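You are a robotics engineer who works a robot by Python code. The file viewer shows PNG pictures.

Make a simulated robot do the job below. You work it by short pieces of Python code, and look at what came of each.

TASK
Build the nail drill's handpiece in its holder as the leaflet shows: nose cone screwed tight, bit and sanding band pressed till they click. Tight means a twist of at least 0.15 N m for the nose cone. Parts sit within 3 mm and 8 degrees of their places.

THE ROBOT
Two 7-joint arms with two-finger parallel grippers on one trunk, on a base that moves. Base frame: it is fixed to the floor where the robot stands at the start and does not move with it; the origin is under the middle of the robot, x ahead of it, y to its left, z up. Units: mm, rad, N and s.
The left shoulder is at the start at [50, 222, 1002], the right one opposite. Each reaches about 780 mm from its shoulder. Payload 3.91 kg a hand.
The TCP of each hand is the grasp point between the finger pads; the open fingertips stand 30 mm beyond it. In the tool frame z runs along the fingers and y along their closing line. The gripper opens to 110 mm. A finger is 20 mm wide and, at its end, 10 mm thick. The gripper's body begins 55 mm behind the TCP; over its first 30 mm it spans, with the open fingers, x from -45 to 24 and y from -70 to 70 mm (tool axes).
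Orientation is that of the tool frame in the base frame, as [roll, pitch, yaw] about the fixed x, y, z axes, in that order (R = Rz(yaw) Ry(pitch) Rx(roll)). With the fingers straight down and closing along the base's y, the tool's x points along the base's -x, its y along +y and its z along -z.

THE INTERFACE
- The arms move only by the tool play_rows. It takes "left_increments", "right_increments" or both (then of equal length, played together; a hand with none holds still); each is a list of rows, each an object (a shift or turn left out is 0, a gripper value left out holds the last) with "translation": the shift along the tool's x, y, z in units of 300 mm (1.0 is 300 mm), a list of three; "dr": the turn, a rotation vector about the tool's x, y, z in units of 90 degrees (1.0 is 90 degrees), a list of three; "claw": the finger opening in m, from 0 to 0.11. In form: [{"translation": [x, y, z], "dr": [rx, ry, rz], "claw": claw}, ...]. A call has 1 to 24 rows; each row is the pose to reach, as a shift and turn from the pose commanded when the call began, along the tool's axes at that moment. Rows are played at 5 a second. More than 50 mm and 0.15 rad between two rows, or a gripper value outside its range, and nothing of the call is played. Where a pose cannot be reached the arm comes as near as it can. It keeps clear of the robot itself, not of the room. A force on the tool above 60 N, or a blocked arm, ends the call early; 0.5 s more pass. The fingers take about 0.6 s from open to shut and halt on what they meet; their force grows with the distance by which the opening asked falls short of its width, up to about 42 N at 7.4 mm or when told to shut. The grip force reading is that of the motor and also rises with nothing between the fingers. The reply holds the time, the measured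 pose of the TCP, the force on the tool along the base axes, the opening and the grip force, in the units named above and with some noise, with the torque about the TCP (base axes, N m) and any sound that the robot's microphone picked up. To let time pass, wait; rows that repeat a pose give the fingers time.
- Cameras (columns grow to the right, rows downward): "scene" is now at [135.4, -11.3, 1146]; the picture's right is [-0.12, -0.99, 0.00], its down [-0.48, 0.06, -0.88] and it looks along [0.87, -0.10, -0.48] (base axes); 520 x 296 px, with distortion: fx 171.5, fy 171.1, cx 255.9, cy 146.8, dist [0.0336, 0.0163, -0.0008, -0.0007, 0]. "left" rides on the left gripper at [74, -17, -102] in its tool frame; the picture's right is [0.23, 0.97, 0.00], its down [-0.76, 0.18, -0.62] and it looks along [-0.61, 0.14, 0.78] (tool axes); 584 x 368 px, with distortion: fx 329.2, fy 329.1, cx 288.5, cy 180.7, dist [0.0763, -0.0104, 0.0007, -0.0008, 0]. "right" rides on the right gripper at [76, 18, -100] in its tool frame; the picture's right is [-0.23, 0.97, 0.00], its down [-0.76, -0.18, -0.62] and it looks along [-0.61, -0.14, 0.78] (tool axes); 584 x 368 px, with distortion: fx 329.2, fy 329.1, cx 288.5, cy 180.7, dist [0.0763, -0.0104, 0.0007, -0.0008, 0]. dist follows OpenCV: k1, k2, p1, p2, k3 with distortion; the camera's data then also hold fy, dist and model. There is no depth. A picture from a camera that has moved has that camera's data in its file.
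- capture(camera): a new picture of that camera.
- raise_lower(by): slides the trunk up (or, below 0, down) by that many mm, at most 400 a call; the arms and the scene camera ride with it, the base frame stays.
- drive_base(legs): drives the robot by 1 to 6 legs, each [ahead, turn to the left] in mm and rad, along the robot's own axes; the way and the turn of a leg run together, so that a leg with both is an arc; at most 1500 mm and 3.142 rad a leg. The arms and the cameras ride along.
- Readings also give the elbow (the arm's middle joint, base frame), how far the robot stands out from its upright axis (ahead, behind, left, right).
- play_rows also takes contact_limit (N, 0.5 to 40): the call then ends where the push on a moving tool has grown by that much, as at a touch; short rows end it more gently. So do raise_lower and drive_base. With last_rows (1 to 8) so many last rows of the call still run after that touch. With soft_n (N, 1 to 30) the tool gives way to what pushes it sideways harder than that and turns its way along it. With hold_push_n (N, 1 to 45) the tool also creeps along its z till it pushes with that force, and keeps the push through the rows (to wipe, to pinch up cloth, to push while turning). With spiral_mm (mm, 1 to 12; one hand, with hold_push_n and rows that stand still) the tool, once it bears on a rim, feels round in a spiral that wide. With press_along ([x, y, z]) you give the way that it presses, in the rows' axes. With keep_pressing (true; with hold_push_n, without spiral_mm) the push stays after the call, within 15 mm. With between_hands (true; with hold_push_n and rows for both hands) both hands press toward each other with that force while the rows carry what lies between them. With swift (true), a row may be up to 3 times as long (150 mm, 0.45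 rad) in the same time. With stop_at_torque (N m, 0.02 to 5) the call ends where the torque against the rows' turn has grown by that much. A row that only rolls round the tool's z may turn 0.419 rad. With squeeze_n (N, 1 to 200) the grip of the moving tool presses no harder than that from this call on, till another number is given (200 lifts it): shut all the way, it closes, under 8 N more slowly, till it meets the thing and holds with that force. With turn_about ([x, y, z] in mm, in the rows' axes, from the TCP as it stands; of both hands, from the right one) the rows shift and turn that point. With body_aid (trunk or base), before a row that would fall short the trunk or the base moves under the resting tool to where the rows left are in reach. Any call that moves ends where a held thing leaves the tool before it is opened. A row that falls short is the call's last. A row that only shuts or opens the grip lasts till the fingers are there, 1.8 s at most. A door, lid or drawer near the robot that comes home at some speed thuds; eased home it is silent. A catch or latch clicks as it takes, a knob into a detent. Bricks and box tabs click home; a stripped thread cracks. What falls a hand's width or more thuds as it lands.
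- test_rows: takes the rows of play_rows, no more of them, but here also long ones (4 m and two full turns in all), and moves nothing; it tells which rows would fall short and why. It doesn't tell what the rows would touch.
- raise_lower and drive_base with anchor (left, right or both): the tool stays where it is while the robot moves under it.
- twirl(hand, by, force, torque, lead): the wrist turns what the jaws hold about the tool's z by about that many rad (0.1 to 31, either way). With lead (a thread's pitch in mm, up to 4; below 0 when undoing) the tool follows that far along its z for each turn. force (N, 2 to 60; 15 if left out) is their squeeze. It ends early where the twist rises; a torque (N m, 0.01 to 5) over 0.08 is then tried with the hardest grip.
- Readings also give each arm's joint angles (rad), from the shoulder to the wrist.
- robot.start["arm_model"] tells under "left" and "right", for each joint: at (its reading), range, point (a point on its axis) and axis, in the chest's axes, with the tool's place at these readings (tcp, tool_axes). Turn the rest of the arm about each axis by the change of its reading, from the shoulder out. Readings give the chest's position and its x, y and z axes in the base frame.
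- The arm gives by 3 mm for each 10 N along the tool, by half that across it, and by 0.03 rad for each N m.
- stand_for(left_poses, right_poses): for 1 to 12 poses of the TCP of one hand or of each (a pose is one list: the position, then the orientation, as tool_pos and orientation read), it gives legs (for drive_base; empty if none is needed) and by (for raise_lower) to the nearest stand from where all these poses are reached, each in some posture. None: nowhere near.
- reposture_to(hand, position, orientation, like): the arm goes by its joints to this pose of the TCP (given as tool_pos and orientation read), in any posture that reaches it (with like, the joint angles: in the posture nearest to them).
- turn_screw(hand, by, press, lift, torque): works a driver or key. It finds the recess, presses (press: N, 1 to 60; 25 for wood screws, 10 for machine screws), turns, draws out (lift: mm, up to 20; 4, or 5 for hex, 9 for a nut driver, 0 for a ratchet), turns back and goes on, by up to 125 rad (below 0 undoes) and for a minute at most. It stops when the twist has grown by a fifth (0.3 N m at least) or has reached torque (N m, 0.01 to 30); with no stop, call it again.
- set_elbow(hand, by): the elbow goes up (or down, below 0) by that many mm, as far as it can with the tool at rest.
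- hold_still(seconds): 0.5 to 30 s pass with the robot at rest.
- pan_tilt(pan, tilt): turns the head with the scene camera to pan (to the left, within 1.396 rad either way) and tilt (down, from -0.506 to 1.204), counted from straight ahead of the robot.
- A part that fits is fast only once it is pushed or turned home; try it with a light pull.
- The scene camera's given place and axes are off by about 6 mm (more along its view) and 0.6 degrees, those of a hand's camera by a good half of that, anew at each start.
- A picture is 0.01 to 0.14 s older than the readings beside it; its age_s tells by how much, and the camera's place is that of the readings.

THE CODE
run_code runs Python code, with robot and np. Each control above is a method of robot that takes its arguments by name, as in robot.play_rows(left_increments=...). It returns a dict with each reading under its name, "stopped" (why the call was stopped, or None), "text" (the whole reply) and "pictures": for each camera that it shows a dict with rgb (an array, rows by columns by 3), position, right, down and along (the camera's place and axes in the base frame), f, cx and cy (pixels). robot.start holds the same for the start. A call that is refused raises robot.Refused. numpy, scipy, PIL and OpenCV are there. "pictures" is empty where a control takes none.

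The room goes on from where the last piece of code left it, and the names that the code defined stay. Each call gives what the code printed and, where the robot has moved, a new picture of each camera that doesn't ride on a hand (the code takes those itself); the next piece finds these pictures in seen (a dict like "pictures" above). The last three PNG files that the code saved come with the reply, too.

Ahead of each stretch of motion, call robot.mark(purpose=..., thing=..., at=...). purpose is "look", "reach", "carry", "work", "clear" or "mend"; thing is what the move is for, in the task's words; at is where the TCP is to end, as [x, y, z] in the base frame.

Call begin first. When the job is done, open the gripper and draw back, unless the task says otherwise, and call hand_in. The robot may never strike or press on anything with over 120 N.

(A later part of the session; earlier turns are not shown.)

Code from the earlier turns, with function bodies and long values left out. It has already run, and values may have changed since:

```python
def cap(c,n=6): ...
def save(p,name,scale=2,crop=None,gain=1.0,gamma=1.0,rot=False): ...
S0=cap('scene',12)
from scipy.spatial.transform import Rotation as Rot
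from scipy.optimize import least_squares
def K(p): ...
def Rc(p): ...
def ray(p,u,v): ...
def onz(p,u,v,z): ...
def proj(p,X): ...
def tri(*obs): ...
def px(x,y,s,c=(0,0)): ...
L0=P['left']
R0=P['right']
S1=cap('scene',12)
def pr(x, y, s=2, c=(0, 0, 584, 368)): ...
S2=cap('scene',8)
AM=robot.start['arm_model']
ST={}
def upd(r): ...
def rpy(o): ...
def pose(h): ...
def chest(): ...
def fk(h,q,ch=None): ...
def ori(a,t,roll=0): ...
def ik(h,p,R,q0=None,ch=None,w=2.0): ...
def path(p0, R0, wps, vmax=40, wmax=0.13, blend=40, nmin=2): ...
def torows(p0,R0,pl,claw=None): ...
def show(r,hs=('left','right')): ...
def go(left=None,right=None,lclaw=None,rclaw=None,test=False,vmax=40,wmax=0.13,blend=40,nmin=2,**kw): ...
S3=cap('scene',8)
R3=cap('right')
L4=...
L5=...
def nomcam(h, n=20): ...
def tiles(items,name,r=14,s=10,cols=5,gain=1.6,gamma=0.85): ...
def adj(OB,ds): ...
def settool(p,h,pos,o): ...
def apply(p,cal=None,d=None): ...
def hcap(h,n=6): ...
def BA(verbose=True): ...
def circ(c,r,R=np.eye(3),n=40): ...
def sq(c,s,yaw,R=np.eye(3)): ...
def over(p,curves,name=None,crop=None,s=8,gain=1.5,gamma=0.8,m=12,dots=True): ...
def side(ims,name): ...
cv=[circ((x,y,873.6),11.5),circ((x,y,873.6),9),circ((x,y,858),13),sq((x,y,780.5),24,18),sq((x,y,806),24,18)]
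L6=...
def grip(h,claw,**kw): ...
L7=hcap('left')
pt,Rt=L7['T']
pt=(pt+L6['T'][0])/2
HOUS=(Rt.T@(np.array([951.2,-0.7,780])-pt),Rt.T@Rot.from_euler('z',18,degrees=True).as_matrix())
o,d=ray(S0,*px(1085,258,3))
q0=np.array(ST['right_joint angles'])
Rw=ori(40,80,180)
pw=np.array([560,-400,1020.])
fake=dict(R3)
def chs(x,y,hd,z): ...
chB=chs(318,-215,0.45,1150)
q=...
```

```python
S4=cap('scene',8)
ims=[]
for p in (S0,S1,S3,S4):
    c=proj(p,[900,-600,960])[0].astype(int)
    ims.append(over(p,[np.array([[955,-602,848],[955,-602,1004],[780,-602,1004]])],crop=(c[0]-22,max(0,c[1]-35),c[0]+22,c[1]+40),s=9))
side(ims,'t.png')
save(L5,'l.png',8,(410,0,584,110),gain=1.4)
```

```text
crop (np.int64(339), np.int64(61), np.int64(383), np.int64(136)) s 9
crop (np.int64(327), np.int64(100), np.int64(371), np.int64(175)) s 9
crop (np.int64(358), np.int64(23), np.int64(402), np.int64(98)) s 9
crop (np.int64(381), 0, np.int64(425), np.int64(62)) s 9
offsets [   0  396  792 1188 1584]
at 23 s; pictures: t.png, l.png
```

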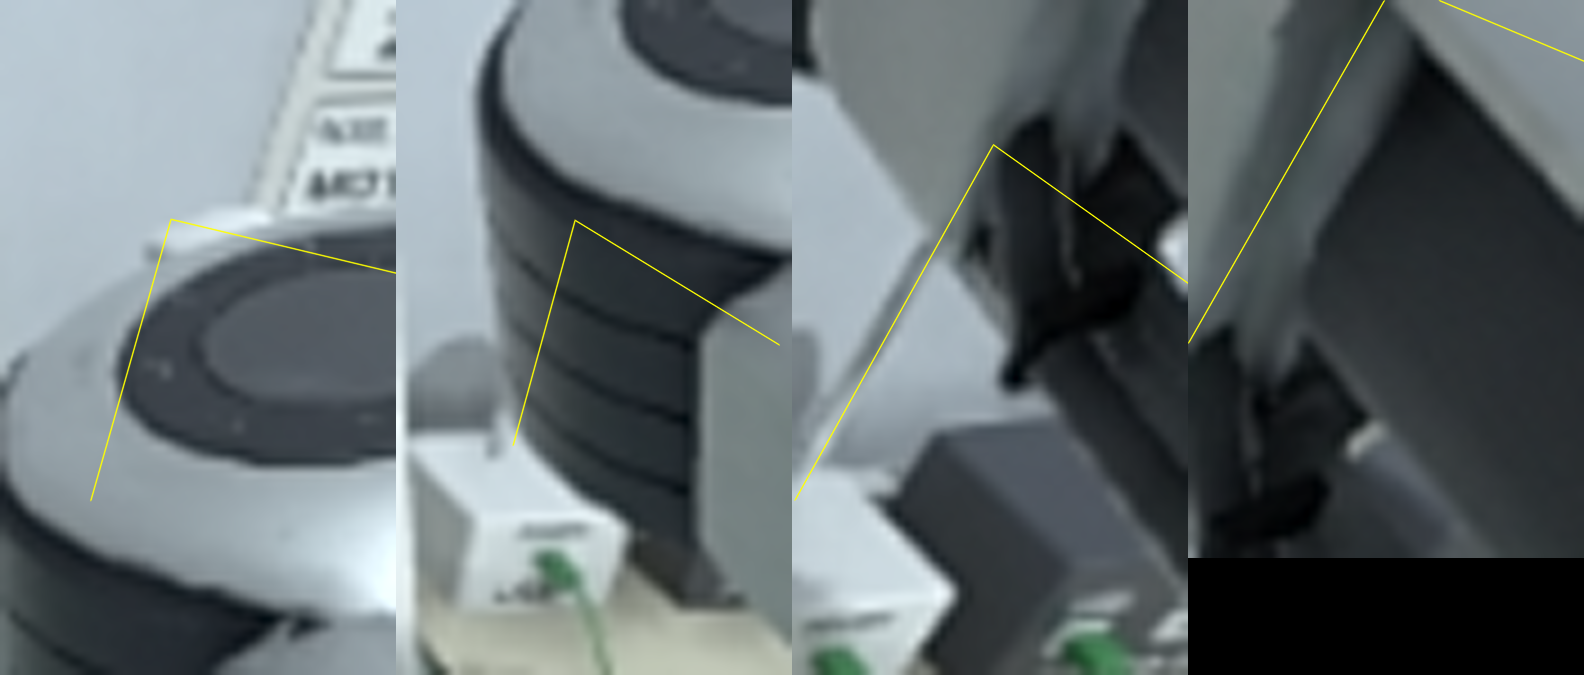

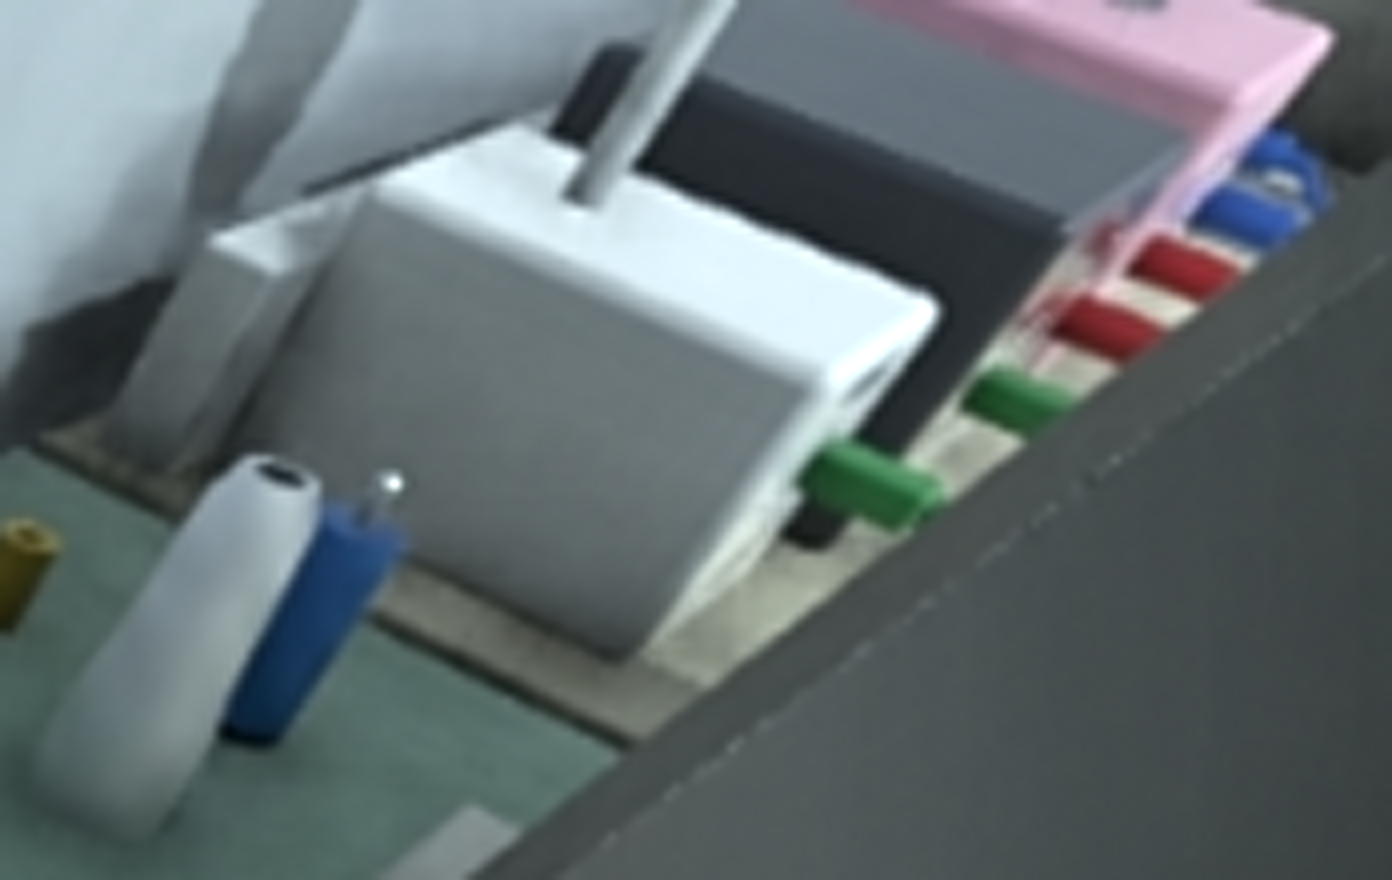

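```python
print('wall',[onz(R0,*px(x,y,2),0) for x,y in[(400,362),(700,322),(800,305)]],[onz(S0,*px(x,y,3),0) for x,y in[(760,655),(850,650),(520,682)]])
save(R0,'t.png',4,(150,100,480,230),gain=2)
def dbox(P,c,h,R=np.eye(3)):
    d=np.abs((P-c)@R)-h;return np.linalg.norm(np.maximum(d,0),axis=1)+np.minimum(d.max(1),0)
Rleaf=Rot.from_euler('y',30,degrees=True).as_matrix()
OBST={'leaf':(np.array([774,-221,912.5]),np.array([3,211,150.]),Rleaf),'lamp':(np.array([900,-600,995]),np.array([75,55,15.])),
 'box':(np.array([950,-750,814]),np.array([70,200,35.])),'wall':(np.array([1155,0,1000]),np.array([100,2000,1000.]))}
def clear(h,q,ch=None,gap=40):
    t,R,pts=fk(h,q,ch);u=np.linspace(0,1,14)[:,None]
    arm=np.vstack([pts[1]+(pts[3]-pts[1])*u,pts[3]+(pts[5]-pts[3])*u,pts[5]+(t-R[:,2]*110-pts[5])*u[::3]])
    g=lambda xs,ys,zs:np.array(np.meshgrid(xs,ys,zs)).reshape(3,-1).T
    hand=np.vstack([g([-45,-10,24],[-70,-35,0,35,70],[-55,-85,-110]),g([55,80,105],[-45,0,45],[-85,-110,-140]),g([-10,10],[-gap/2-15,gap/2+15],[30,0,-30])])@R.T+t
    return {k:int(min((dbox(arm,*v)-50).min(),dbox(hand,*v).min())) for k,v in OBST.items()}
for h,hd,sg in(('right',1.05,1),('right',1.05,-1),('right',0.8,1),('left',-1.3,-1),('left',-1.57,-1)):
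  ch=chs(320,-215,hd,1235);print(h,hd,sg)
  for P_ in ([986,-413,812],[928,-425,835]):
    for q3 in (1.2,1.7,2.2):
      m=AM[h];lo,hi=np.array(m['range']).T
      W=np.array(P_)+[0,0,190]
      best=None
      for s1 in (0.3,1.5,2.6):
        s=least_squares(lambda x:fk(h,[x[0],x[1],sg*q3,x[2],0,0,0],ch)[2][5]-W,[s1,1,1.3],bounds=(lo[[0,1,3]],hi[[0,1,3]]))
        if s.cost<1:
            q,e=ik(h,np.array(P_),ori(90,0,180) ,[s.x[0],s.x[1],sg*q3,s.x[2],sg*1,.5,0],ch,w=.5)
            if best is None or np.abs(q-best).max()>.1: print('  ',P_,q.round(2),round(e,1),fk(h,q,ch)[2][3].round(),clear(h,q,ch))
            best=q
```

```text
wall [array([  993.216, -1005.379,     0.   ]), array([1033.154, -376.409,    0.   ]), array([1036.969, -181.381,    0.   ])] [array([1054.431,  -96.982,    0.   ]), array([1042.364, -335.831,    0.   ]), array([1052.246,  499.895,    0.   ])]
right 1.05 1
   [986, -413, 812] [ 0.62  0.53  1.75  1.09  2.43  1.51 -2.25] 0.0 [ 754. -244. 1033.] {'leaf': -47, 'lamp': 82, 'box': 93, 'wall': -1}
   [986, -413, 812] [ 1.48  0.98  2.57  1.09  1.07  0.76 -2.4 ] 0.0 [ 834. -275. 1205.] {'leaf': 34, 'lamp': 82, 'box': 93, 'wall': -1}
   [986, -413, 812] [ 1.48  0.98  2.57  1.09  1.07  0.76 -2.4 ] 0.0 [ 834. -275. 1205.] {'leaf': 34, 'lamp': 82, 'box': 93, 'wall': -1}
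   [986, -413, 812] [ 2.88  1.55  2.24  1.09 -0.73  0.64 -1.45] 0.0 [ 801. -422. 1223.] {'leaf': 28, 'lamp': 81, 'box': 93, 'wall': 0}
   [928, -425, 835] [-0.44  0.56  1.04  1.45  0.66 -1.68  1.7 ] 0.0 [ 641. -450. 1011.] {'leaf': -49, 'lamp': 61, 'box': 89, 'wall': 56}
   [928, -425, 835] [ 0.85  0.46  1.95  1.45  2.2   1.49 -2.58] 0.0 [ 761. -192. 1059.] {'leaf': -50, 'lamp': 70, 'box': 89, 'wall': 56}
   [928, -425, 835] [ 2.38  1.24  2.27  1.45  0.24  0.37 -2.1 ] 0.0 [ 819. -367. 1286.] {'leaf': 14, 'lamp': 70, 'box': 89, 'wall': 56}
   [928, -425, 835] [ 2.68  1.3   2.12  1.45 -0.17  0.37 -1.79] 0.0 [ 809. -395. 1286.] {'leaf': 12, 'lamp': 70, 'box': 89, 'wall': 56}
right 1.05 -1
   [986, -413, 812] [ 0.08  1.59 -1.22  1.09 -0.76  0.65 -1.44] 0.0 [ 800. -424. 1223.] {'leaf': 27, 'lamp': 81, 'box': 93, 'wall': 0}
   [986, -413, 812] [ 0.59  1.59 -1.72  1.09 -0.78  0.66 -1.43] 0.0 [ 799. -426. 1221.] {'leaf': 27, 'lamp': 81, 'box': 93, 'wall': 0}
   [986, -413, 812] [ 1.12  1.59 -2.23  1.09 -0.81  0.66 -1.41] 0.0 [ 797. -428. 1220.] {'leaf': 26, 'lamp': 81, 'box': 93, 'wall': 0}
   [928, -425, 835] [ 0.24  1.78 -1.51  1.45 -0.74  0.45 -1.39] 0.0 [ 789. -437. 1278.] {'leaf': 9, 'lamp': 69, 'box': 89, 'wall': 57}
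   [928, -425, 835] [ 0.71  1.8  -1.85  1.45 -0.99  0.53 -1.24] 0.0 [ 775. -460. 1268.] {'leaf': 6, 'lamp': 69, 'box': 89, 'wall': 57}
   [928, -425, 835] [ 1.26  1.87 -2.2   1.45 -1.26  0.68 -1.12] 0.0 [ 753. -488. 1246.] {'leaf': 0, 'lamp': 69, 'box': 89, 'wall': 57}
right 0.8 1
   [986, -413, 812] [ 1.07  0.36  1.86  1.01  1.94  1.25 -2.27] 0.0 [ 767. -252. 1099.] {'leaf': -31, 'lamp': 82, 'box': 93, 'wall': -1}
   [986, -413, 812] [ 1.5   0.65  2.57  1.01  0.99  0.77 -2.21] 0.0 [ 809. -302. 1201.] {'leaf': 24, 'lamp': 82, 'box': 93, 'wall': -1}
   [986, -413, 812] [ 1.5   0.65  2.57  1.01  0.99  0.77 -2.21] 0.0 [ 809. -302. 1201.] {'leaf': 24, 'lamp': 82, 'box': 93, 'wall': -1}
   [928, -425, 835] [ 0.8   0.18  1.56  1.41  2.34  1.59 -2.34] 0.0 [ 711. -234. 1034.] {'leaf': -49, 'lamp': 70, 'box': 89, 'wall': 56}
   [928, -425, 835] [ 1.78  0.7   2.57  1.41  0.94  0.55 -2.42] 0.0 [ 810. -316. 1265.] {'leaf': 11, 'lamp': 70, 'box': 89, 'wall': 56}
   [928, -425, 835] [ 1.78  0.7   2.57  1.41  0.94  0.55 -2.42] 0.0 [ 810. -316. 1265.] {'leaf': 11, 'lamp': 70, 'box': 89, 'wall': 56}
left -1.3 -1
   [986, -413, 812] [ 0.89  1.22 -1.49  0.95 -1.42  0.98  2.55] 0.0 [ 835. -223. 1159.] {'leaf': 20, 'lamp': 82, 'box': 93, 'wall': -1}
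   [986, -413, 812] [ 1.24  1.19 -2.08  0.95 -1.13  0.85  2.5 ] 0.0 [ 839. -245. 1185.] {'leaf': 30, 'lamp': 82, 'box': 93, 'wall': -1}
   [986, -413, 812] [ 1.48  1.09 -2.57  0.95 -0.79  0.74  2.39] 0.0 [ 836. -273. 1205.] {'leaf': 35, 'lamp': 82, 'box': 93, 'wall': -1}
   [928, -425, 835] [ 0.81  1.32 -1.34  1.32 -1.62  1.03  2.86] 0.0 [ 839. -195. 1175.] {'leaf': 7, 'lamp': 70, 'box': 89, 'wall': 56}
   [928, -425, 835] [ 1.22  1.32 -1.88  1.32 -1.49  0.92  2.85] 0.0 [ 843. -209. 1197.] {'leaf': 11, 'lamp': 70, 'box': 89, 'wall': 56}
   [928, -425, 835] [ 1.69  1.21 -2.57  1.32 -1.22  0.74  2.8 ] 0.0 [ 843. -243. 1232.] {'leaf': 15, 'lamp': 70, 'box': 89, 'wall': 56}
left -1.57 -1
   [986, -413, 812] [ 0.24  1.54 -1.23  1.08 -0.98  0.72  2.4 ] 0.0 [ 839. -278. 1211.] {'leaf': 37, 'lamp': 82, 'box': 93, 'wall': -1}
   [986, -413, 812] [ 0.72  1.54 -1.73  1.08 -0.95  0.71  2.39] 0.0 [ 839. -280. 1212.] {'leaf': 38, 'lamp': 82, 'box': 93, 'wall': -1}
   [986, -413, 812] [ 1.21  1.54 -2.25  1.08 -0.91  0.7   2.37] 0.0 [ 839. -284. 1214.] {'leaf': 38, 'lamp': 82, 'box': 93, 'wall': -1}
   [928, -425, 835] [-1.02  2.04 -0.52  1.44  0.04  0.37  1.94] 0.0 [ 813. -380. 1286.] {'leaf': 13, 'lamp': 70, 'box': 89, 'wall': 56}
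   [928, -425, 835] [ 0.69  1.67 -1.6   1.44 -1.28  0.69  2.76] 0.0 [ 840. -257. 1243.] {'leaf': 15, 'lamp': 70, 'box': 89, 'wall': 56}
   [928, -425, 835] [ 1.26  1.69 -2.09  1.44 -1.37  0.76  2.79] 0.0 [ 840. -243. 1231.] {'leaf': 14, 'lamp': 70, 'box': 89, 'wall': 56}
at 23 s; pictures: t.png
```

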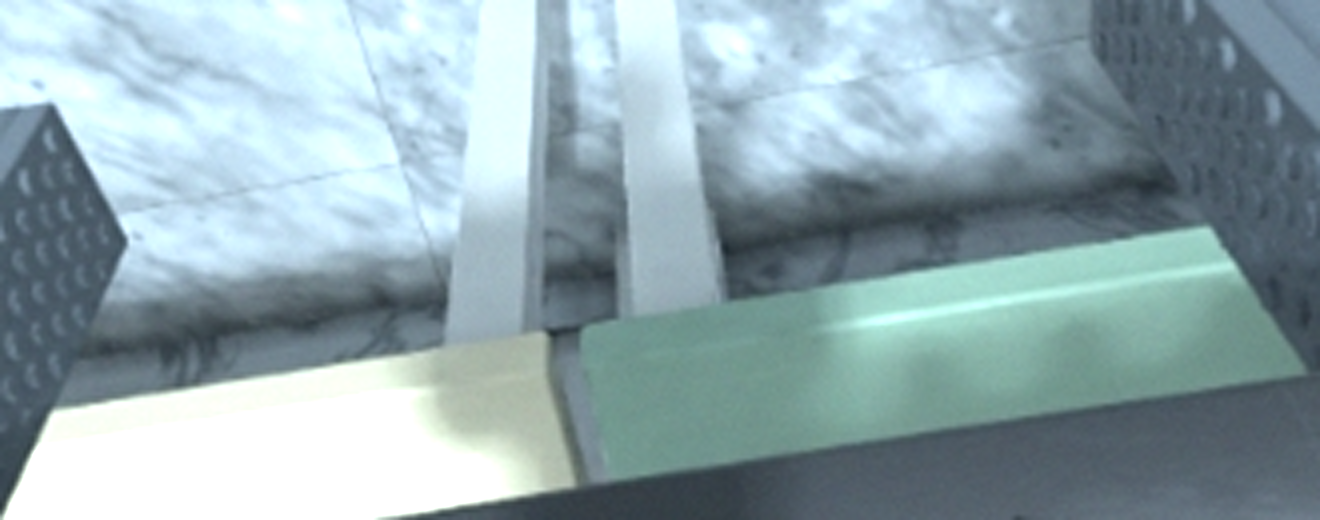

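```python
print('wall shadow',tri((L4,*px(245,92,2.5)),(L6,*px(327,62,2.5))))
def Rz(d): return Rot.from_euler('z',d,degrees=True).as_matrix()
def tcp_for(H,p,R):
    Rt=R@H[1].T;return np.array(p,float)-Rt@H[0],Rt
pi_,Ri=tcp_for(HOUS,[634.3,-213.4,814],Rz(-0.5));print(pi_,Ri)
robot.mark(purpose='carry',thing='handpiece housing',at=(pi_-[0,0,28]).tolist())
p0,R0_=pose('left')
r=go(left=[(p0+[-4,3,28],R0_),([860,70,890],R0_),([770,95,890],ori(-44,63,180))],vmax=30,blend=20)
if not r['stopped']:
    r=upd(robot.raise_lower(by=140))
    hz=Ri[:,2]*[1,1,0];hz/=np.linalg.norm(hz)
    wp=[([665,20,990],Ri),(pi_-hz*48+[0,0,30],Ri)]
    t=go(left=wp,test=True)
    if 'every row' in t['text'] and not r['stopped']:
        go(left=wp,vmax=35)
        L8=hcap('left');over(L8,[sq((634.3,-213.4,814),41,-.5),sq((634.3,-213.4,812),24,-.5)],'l.png',crop=(0,0,584,368),s=2.5)
```

```text
wall shadow (array([1067.442,   25.959,  814.292]), [1.05, 1.05])
[ 630.434 -208.534  878.508] [[ 0.264 -0.811  0.521]
 [-0.366 -0.584 -0.724]
 [ 0.892  0.001 -0.451]]
t 25.0 stopped: None
left [770.1, 95.4, 891.1] [3.141, -1.098, -0.768] F [0.3, 0.5, -0.9] T [-0.02, -0.01, -0.01] gap 26.3 33.1 q [1.892, 0.688, -2.4, 1.874, -0.494, -0.3, -0.841] el [518.8, 400.5, 1151.7]
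  >> left joints allow a turn about the tool's z of: [2.443, -6.283]
  >> stops so far: 1
11 every row is in reach
t 30.1 stopped: None
left [601.8, -173.3, 909.6] [3.137, -1.102, -0.938] F [0.6, 0.6, -1.1] T [0.02, -0.03, 0.0] gap 26.3 32.8 q [1.354, -0.049, -2.215, 1.724, -0.201, -0.869, -1.197] el [575.4, 193.9, 1157.8]
  >> left joints allow a turn about the tool's z of: [2.269, -3.491]
  >> stops so far: 1
crop (0, 0, 584, 368) s 2.5
at 30 s; pictures: scene, l.png
```

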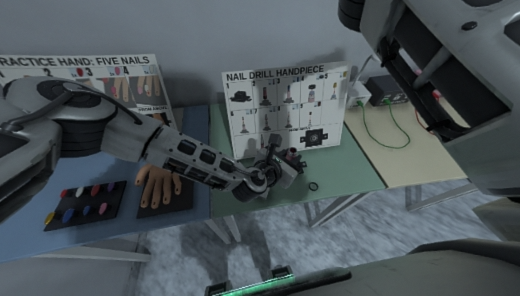

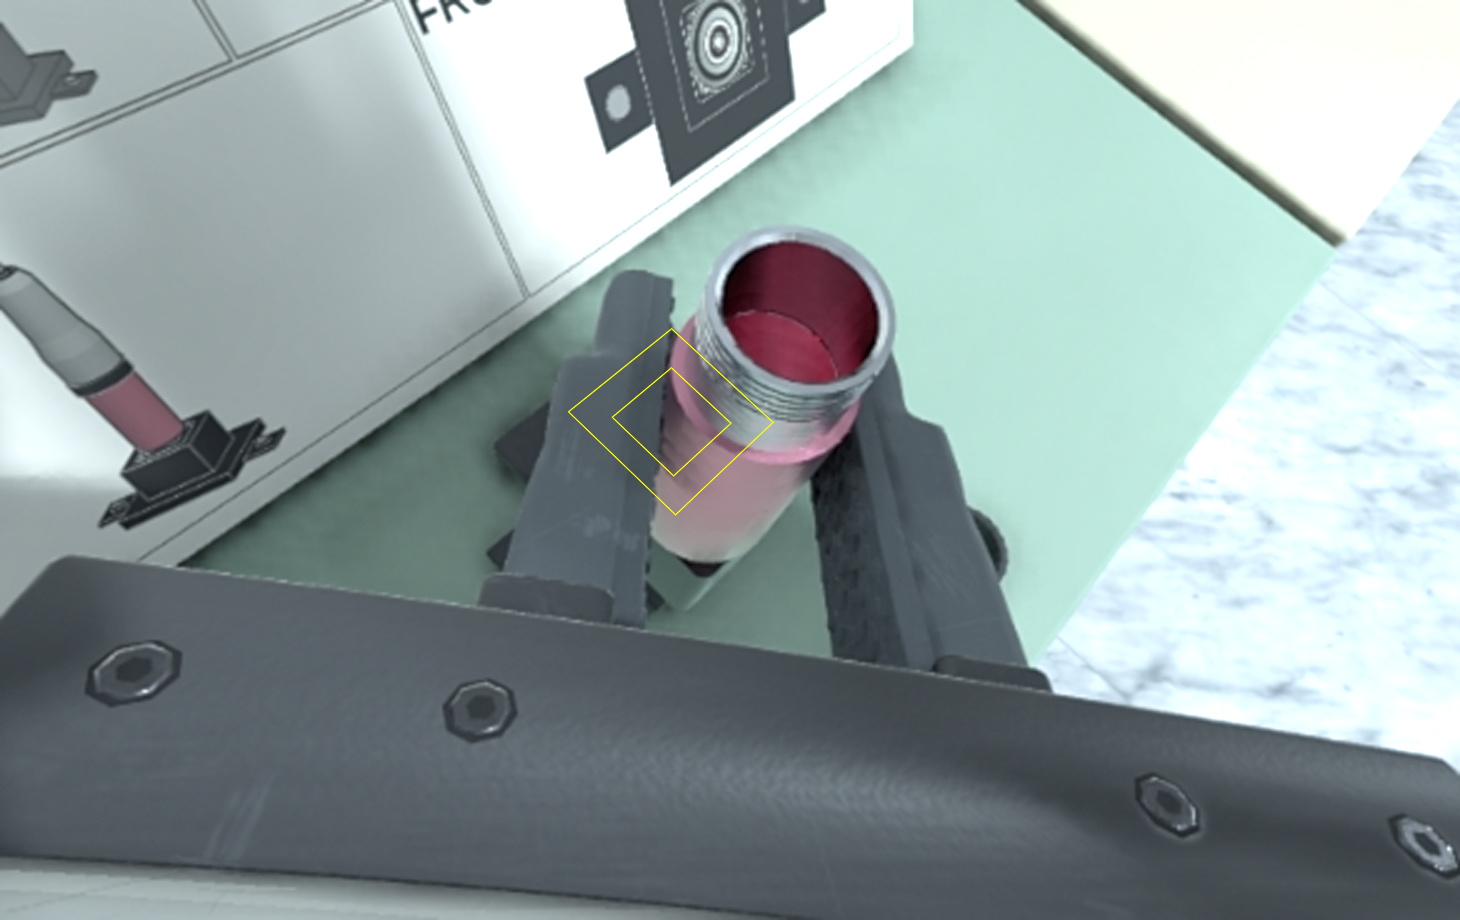

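```python
go(left=[(pi_+[0,0,22],Ri),(pi_+[0,0,5],Ri)],vmax=20,blend=10)
L9=hcap('left');pt,Rt=L9['T']
over(L9,[sq((634.3,-213.4,814),41,-.5),sq((634.3,-213.4,812),24,-.5),sq(pt+Rt@HOUS[0],23,0,Rt@HOUS[1])],'l.png',crop=(190,170,370,280),s=8,gain=2.2)
save(L9,'l2.png',8,(190,170,370,280),gain=2.5,gamma=.8)
```

```text
t 31.7 stopped: None
left [629.9, -206.9, 883.4] [3.141, -1.106, -0.947] F [0.2, 0.7, -0.3] T [0.0, -0.01, -0.01] gap 26.3 32.6 q [1.243, -0.124, -2.166, 1.459, -0.225, -0.717, -1.237] el [560.8, 171.0, 1127.4]
  >> left joints allow a turn about the tool's z of: [2.269, -2.967]
  >> stops so far: 1
crop (190, 170, 370, 280) s 8
at 32 s; pictures: scene, l.png, l2.png
```

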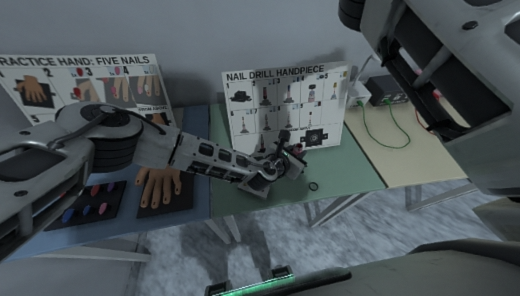

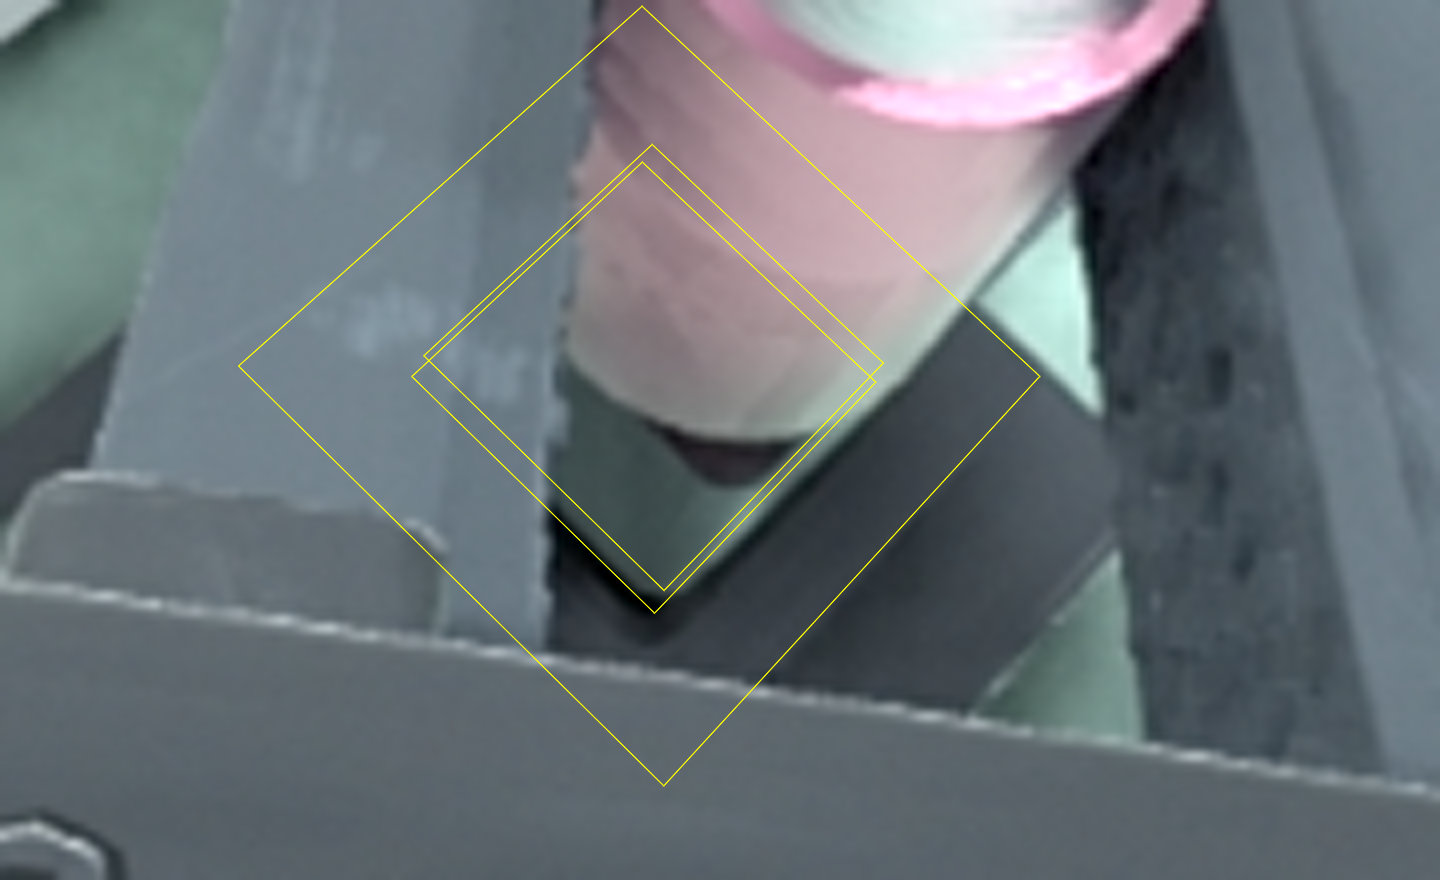

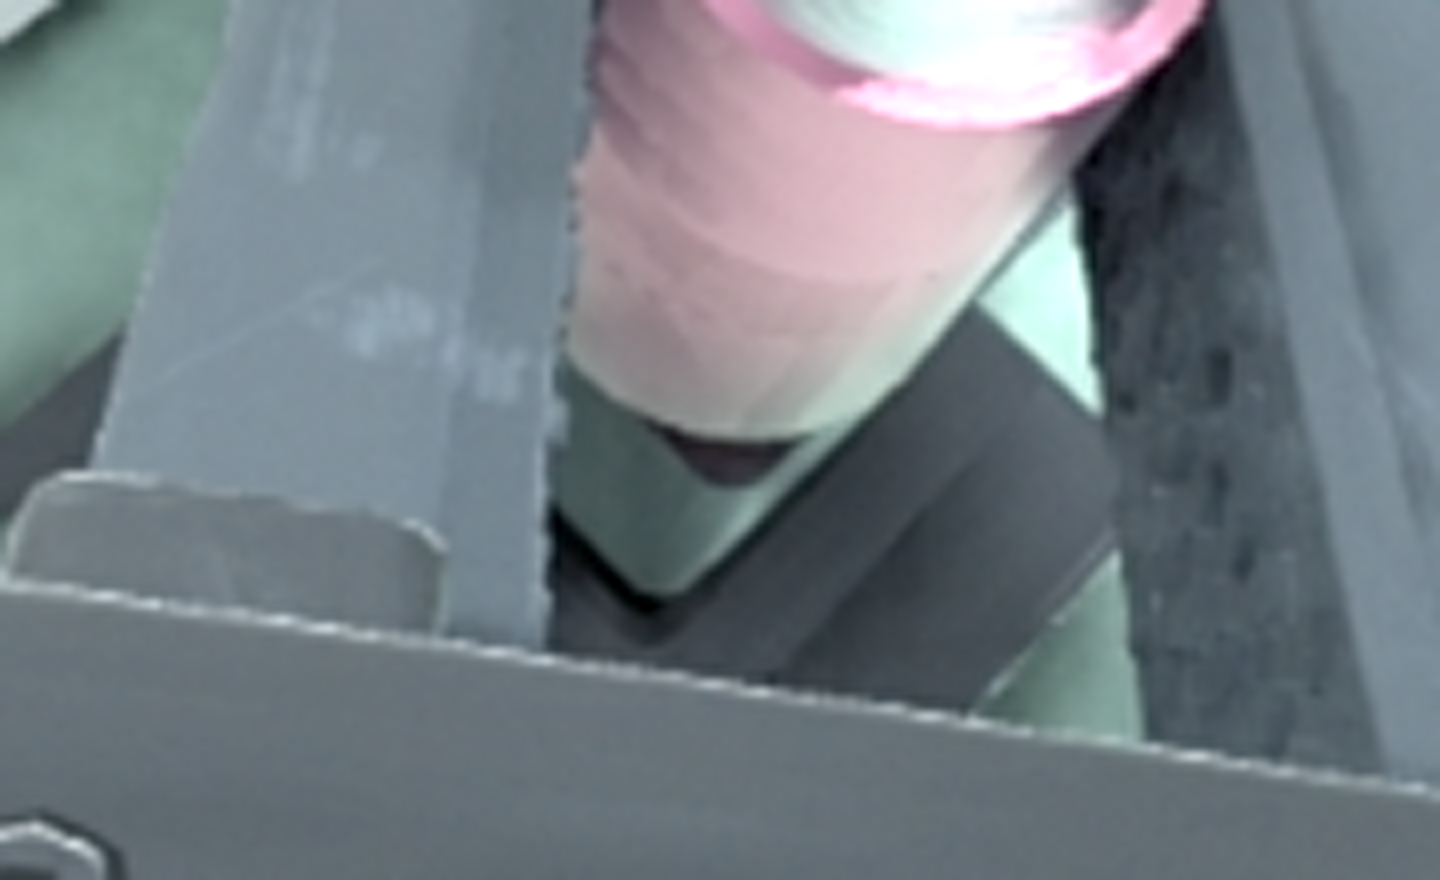

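```python
def rel(h,ds,n=None,claw=None,step=5,**kw):
    # straight world-frame shifts (list of offsets from the present commanded pose)
    p0,R0_=pose(h);ds=np.atleast_2d(np.array(ds,float));pl=[];a=np.zeros(3)
    for d in ds:
        k=n or max(1,int(np.ceil(np.linalg.norm(d-a)/step)))
        pl+=[(p0+a+(d-a)*(i+1)/k,R0_) for i in range(k)];a=d
    r=upd(robot.play_rows(**{h+'_increments':torows(p0,R0_,pl,claw)},**kw));show(r,[h]);return r
rel('left',[[0.1,-0.7,-3],[0.1,-0.7,-38]],contact_limit=8)
L10=hcap('left');save(L10,'l.png',5,(180,70,420,280),gain=1.8,gamma=.8)
```

```text
t 33.9 stopped: stopped in row 8 (left hand): the force on the tool changed by as much as was asked; the commanded pose now lies on the row's line, as far along as the tool got
left [630.7, -209.3, 853.8] [-3.136, -1.112, -0.953] F [1.5, -0.2, 1.6] T [0.04, 0.0, 0.03] gap 26.3 32.8 q [1.148, -0.134, -2.175, 1.351, -0.328, -0.677, -1.203] el [550.2, 166.6, 1100.6]
  >> left joints allow a turn about the tool's z of: [2.269, -2.967]
  >> stops so far: 1
  >> stopped in row 8 (left hand): the force on the tool changed by as much as was asked; the commanded pose now lies on the row's line, as far along as the tool got
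at 34 s; pictures: scene, l.png
```

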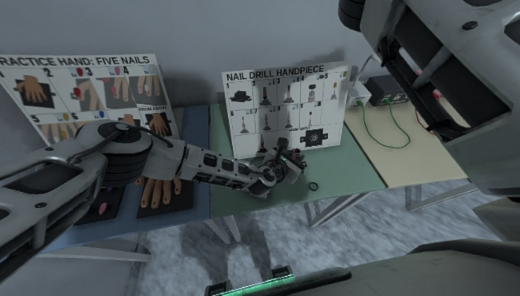

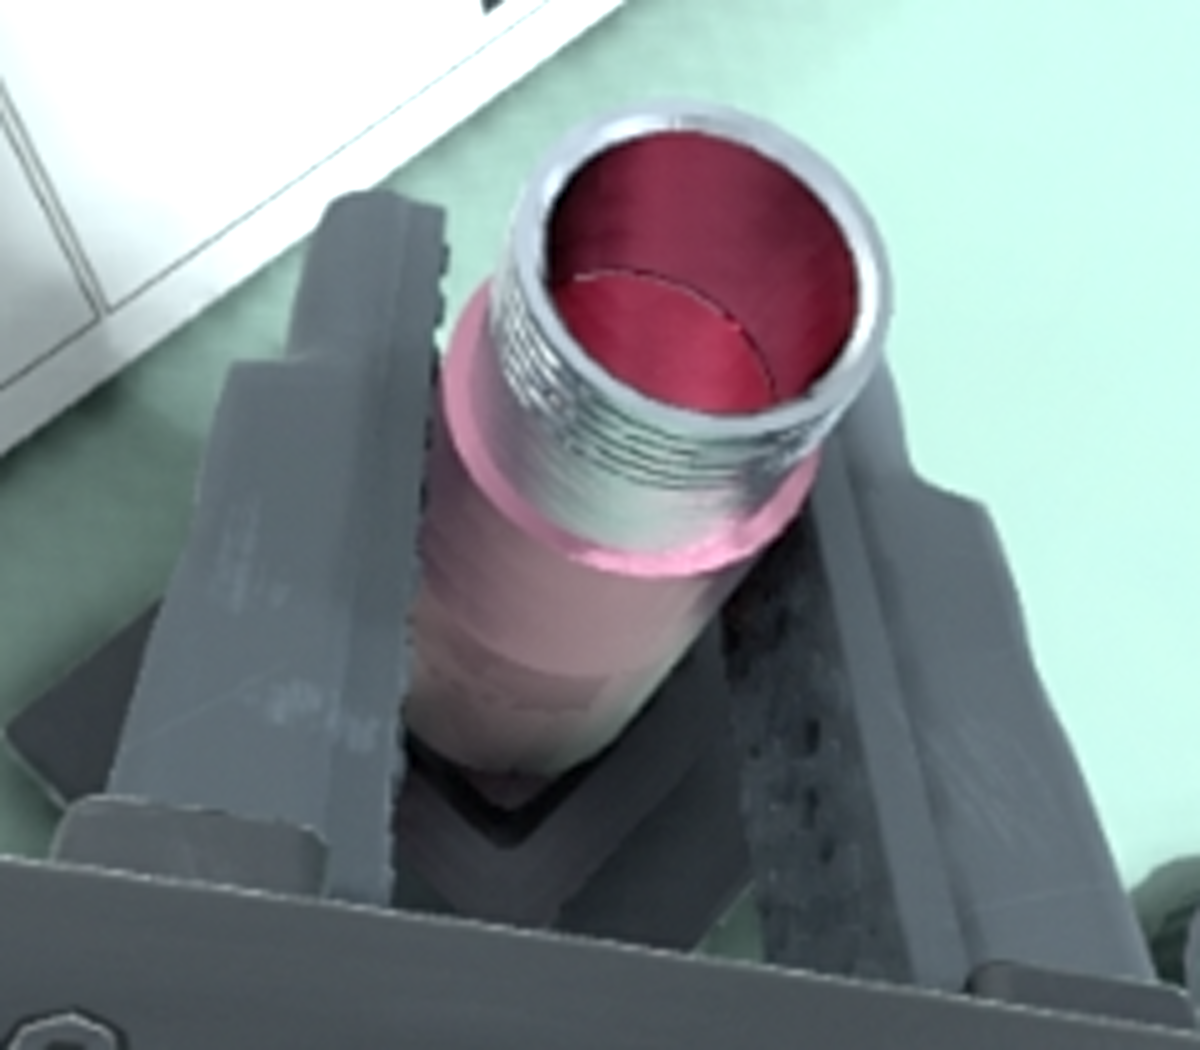

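```python
def press(h,N,rows=4,**kw):
    p0,R0_=pose(h)
    r=upd(robot.play_rows(**{h+'_increments':[{'translation':[0,0,0]}]*rows},hold_push_n=N,press_along=(R0_.T@np.array([0,0,-1.])).tolist(),**kw));show(r,[h]);return r
robot.mark(purpose='work',thing='handpiece housing',at=[630.7,-209.3,853])
press('left',10)
```

```text
t 34.9 stopped: None
left [630.8, -209.0, 853.7] [3.137, -1.113, -0.947] F [1.4, -1.8, 11.7] T [-0.02, -0.01, 0.01] gap 26.3 32.5 q [1.147, -0.133, -2.171, 1.347, -0.332, -0.674, -1.199] el [550.2, 166.6, 1100.6]
  >> left_mean force: [1.36, -1.14, 7.12]
  >> right_mean force: [-0.17, 0.0, 0.29]
  >> left joints allow a turn about the tool's z of: [2.269, -2.967]
  >> stops so far: 1
at 35 s; pictures: scene
```

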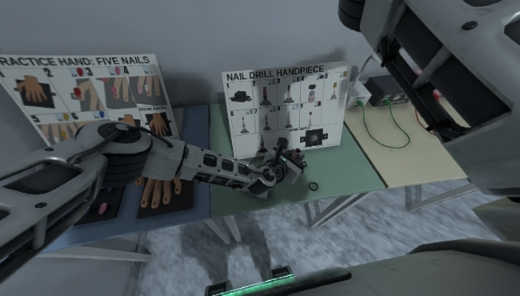

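```python
robot.mark(purpose='clear',thing='handpiece housing',at=[575,40,1075])
grip('left',50)
L11=hcap('left')
p0,R0_=pose('left')
wp=[(p0+[-10,14,75],R0_),([575,40,1075],ori(75,0,0))]
t=go(left=wp,test=True)
if 'every row' in t['text']:
    go(left=wp,blend=25)
S5=cap('scene',6);save(S5,'s.png',3,gain=1.4)
over(L11,[sq((634.3,-213.4,814),41,-.5),circ((634.3,-213.4,883),12)],'l.png',crop=(120,40,460,290),s=4)
print(onz(S2,*px(1422,628,3),780),onz(S3,*px(1422,628,3),780))
for (x,y) in [(492,12),(541,28)]: print(onz(L0,*px(x,y,2),0))
for (x,y) in [(565,78),(610,68)]: print(onz(R0,*px(x,y,2),0))
```

```text
t 35.9 stopped: None
left [630.5, -209.0, 853.7] [3.139, -1.113, -0.947] F [0.1, -0.1, -0.5] T [0.0, 0.0, -0.04] gap 50.4 0.1 q [1.147, -0.133, -2.171, 1.351, -0.332, -0.677, -1.201] el [550.2, 166.6, 1100.6]
  >> left_mean force: [0.32, 0.04, 0.1]
  >> right_mean force: [-0.48, 0.08, -0.02]
  >> left joints allow a turn about the tool's z of: [2.269, -2.967]
  >> stops so far: 1
15 every row is in reach
t 39.6 stopped: None
left [577.5, 42.6, 1073.4] [3.134, 0.006, -1.832] F [0.7, 0.8, 0.3] T [0.02, -0.02, 0.01] gap 50.4 0.0 q [2.601, -0.073, -2.515, 2.021, -0.415, 0.682, -0.92] el [454.0, 189.4, 1474.2]
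  >> left joints allow a turn about the tool's z of: [2.618, -4.014]
  >> stops so far: 1
crop (120, 40, 460, 290) s 4
[ 150.66  -646.752  780.   ] [ 388.879 -646.26   780.   ]
[539.731  44.569   0.   ]
[543.531 117.301   0.   ]
[ 520.055 -530.818    0.   ]
[ 521.84  -459.505    0.   ]
at 40 s; pictures: scene, s.png, l.png
```

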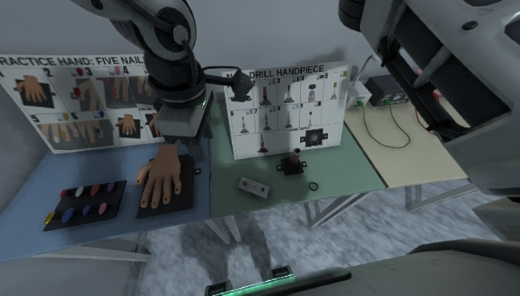

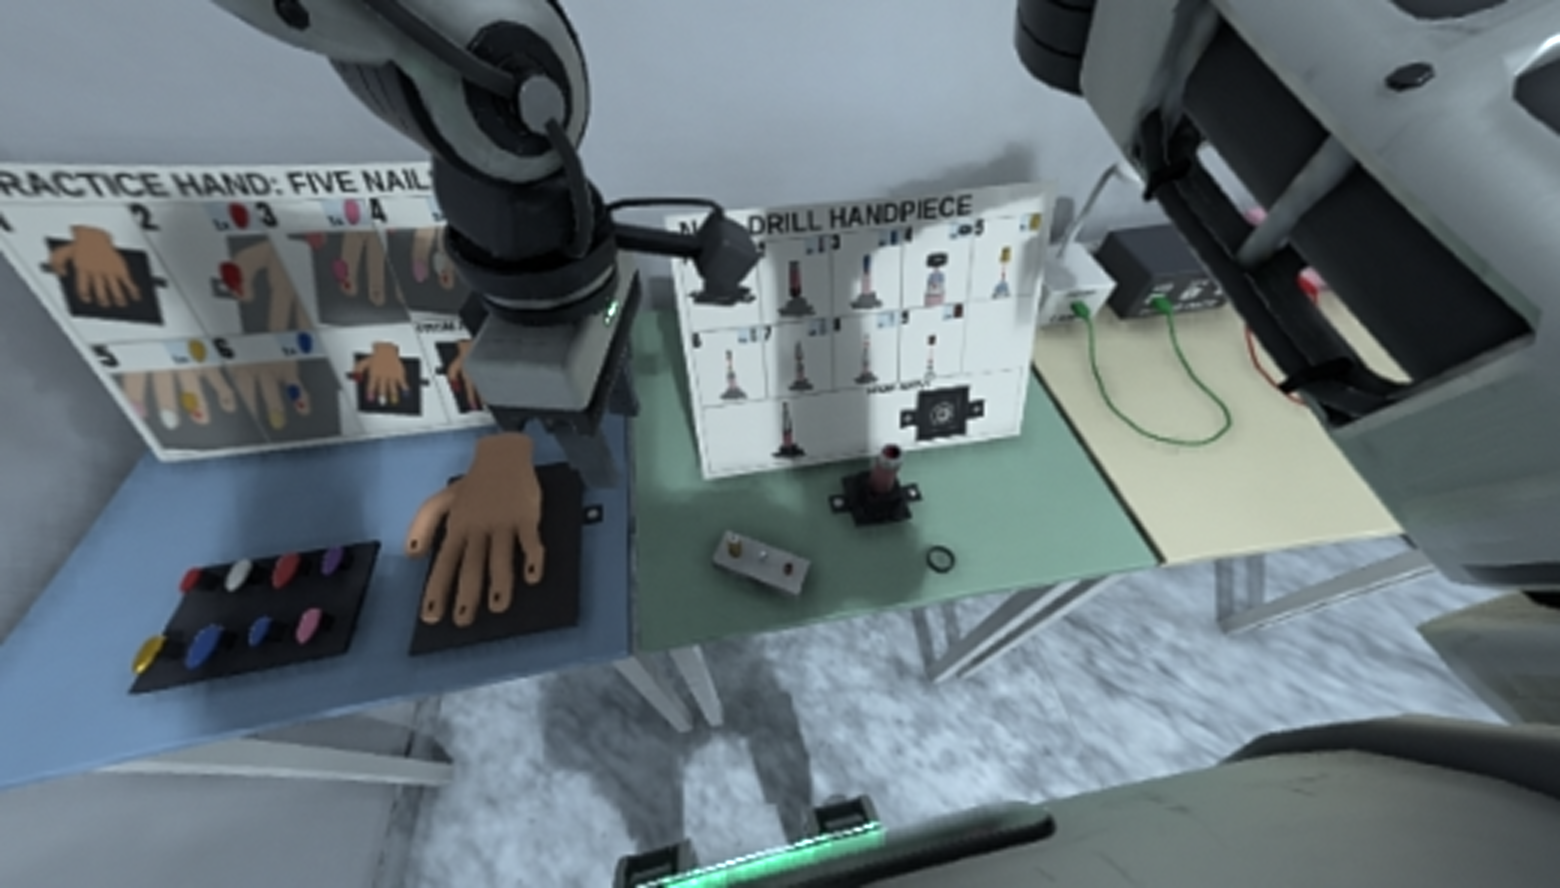

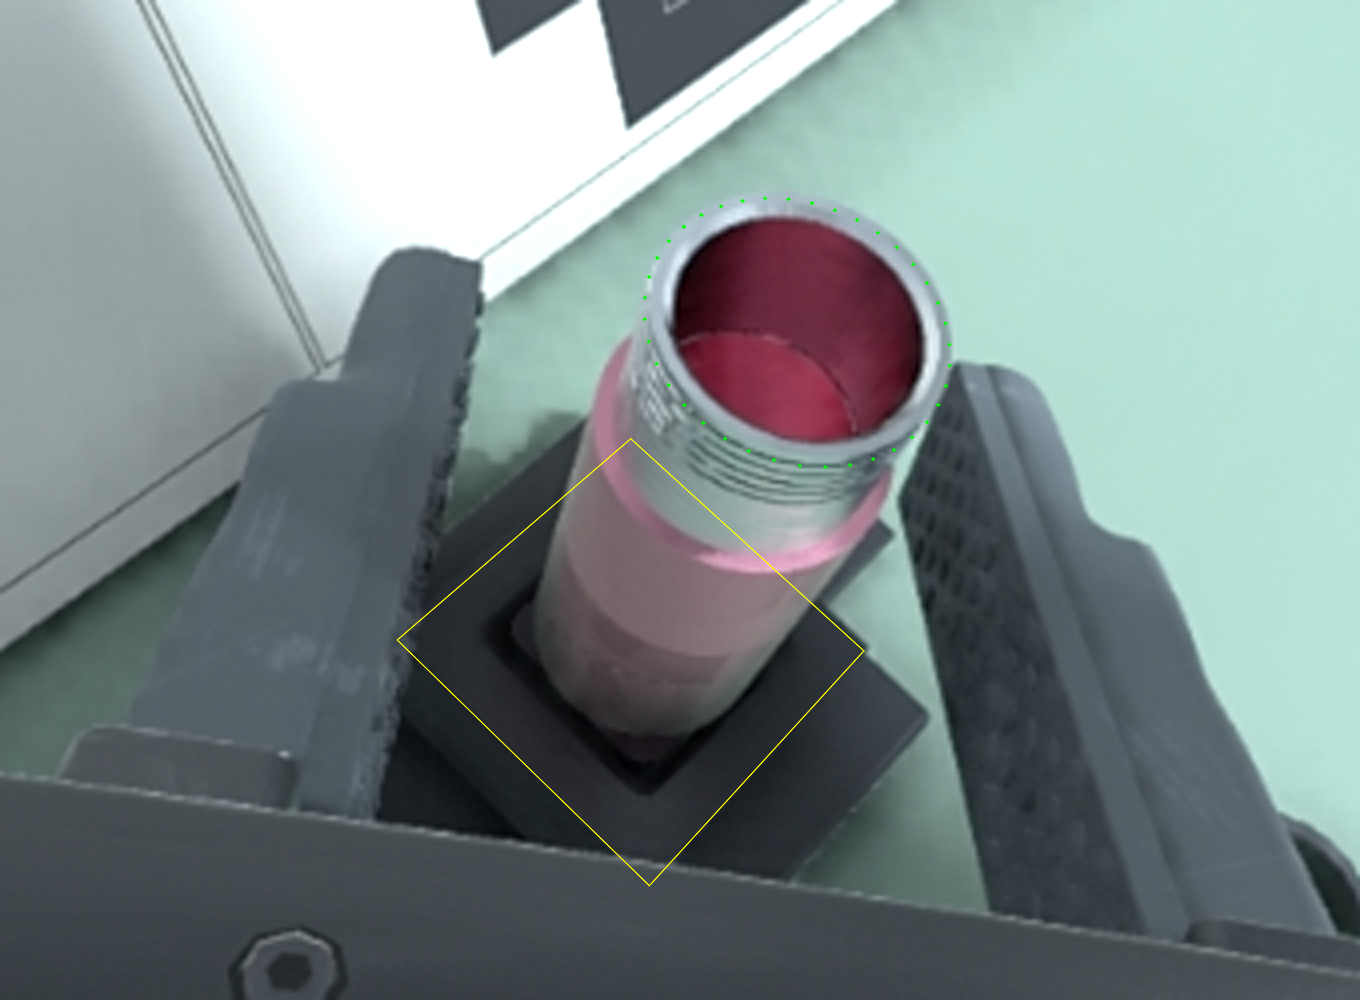

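```python
L12=hcap('left')
robot.mark(purpose='reach',thing='motor',at=[928,-425,842])
r=upd(robot.drive_base(legs=[[-80,-1.05]]));print(r['text'])
S6=cap('scene',6);save(S6,'s.png',3,gain=1.4)
L13=hcap('left');save(L13,'l.png',2,gain=1.3,rot=True)
R4=hcap('right');save(R4,'r.png',1.5,gain=1.3,rot=True)
```

```text
time: 43.0
left_tool_pos: [381.1, -231.7, 1072.5]
left_orientation: [3.133, 0.005, -2.861]
left_ft_force: [-0.4, 1.1, 0.8]
left_wrist_torque: [0.03, 0.03, -0.01]
left_finger_gap: 50.4
left_grasp_force: 0.1
left_joint angles: [2.601, -0.075, -2.515, 2.021, -0.414, 0.681, -0.918]
left_elbow: [443.1, -50.8, 1475.8]
right_tool_pos: [-67.8, -461.4, 1222.2]
right_orientation: [3.141, 0.0, 2.114]
right_ft_force: [-0.2, -0.1, -0.5]
right_wrist_torque: [0.01, -0.02, -0.02]
right_finger_gap: 110.2
right_grasp_force: 0.0
right_joint angles: [1.756, -0.14, 1.127, 1.81, 1.258, 1.97, 1.365]
right_elbow: [176.6, -353.6, 1293.7]
trunk travel left (down, up): [-473.0, 9.0]
robot x, y, heading: [168.8, 34.3, -1.024]
stands out: [401.0, 293.0, 293.0, 530.0]
chest position: [169.0, 37.8, 1232.6]
chest axes: [[0.5164, -0.8563, -0.0001], [0.8563, 0.5164, 0.0001], [0.0, -0.0002, 1.0]]
head pan, tilt: [-0.199, 0.951]
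stops so far: 1
at 43 s; pictures: scene, s.png, l.png, r.png
```

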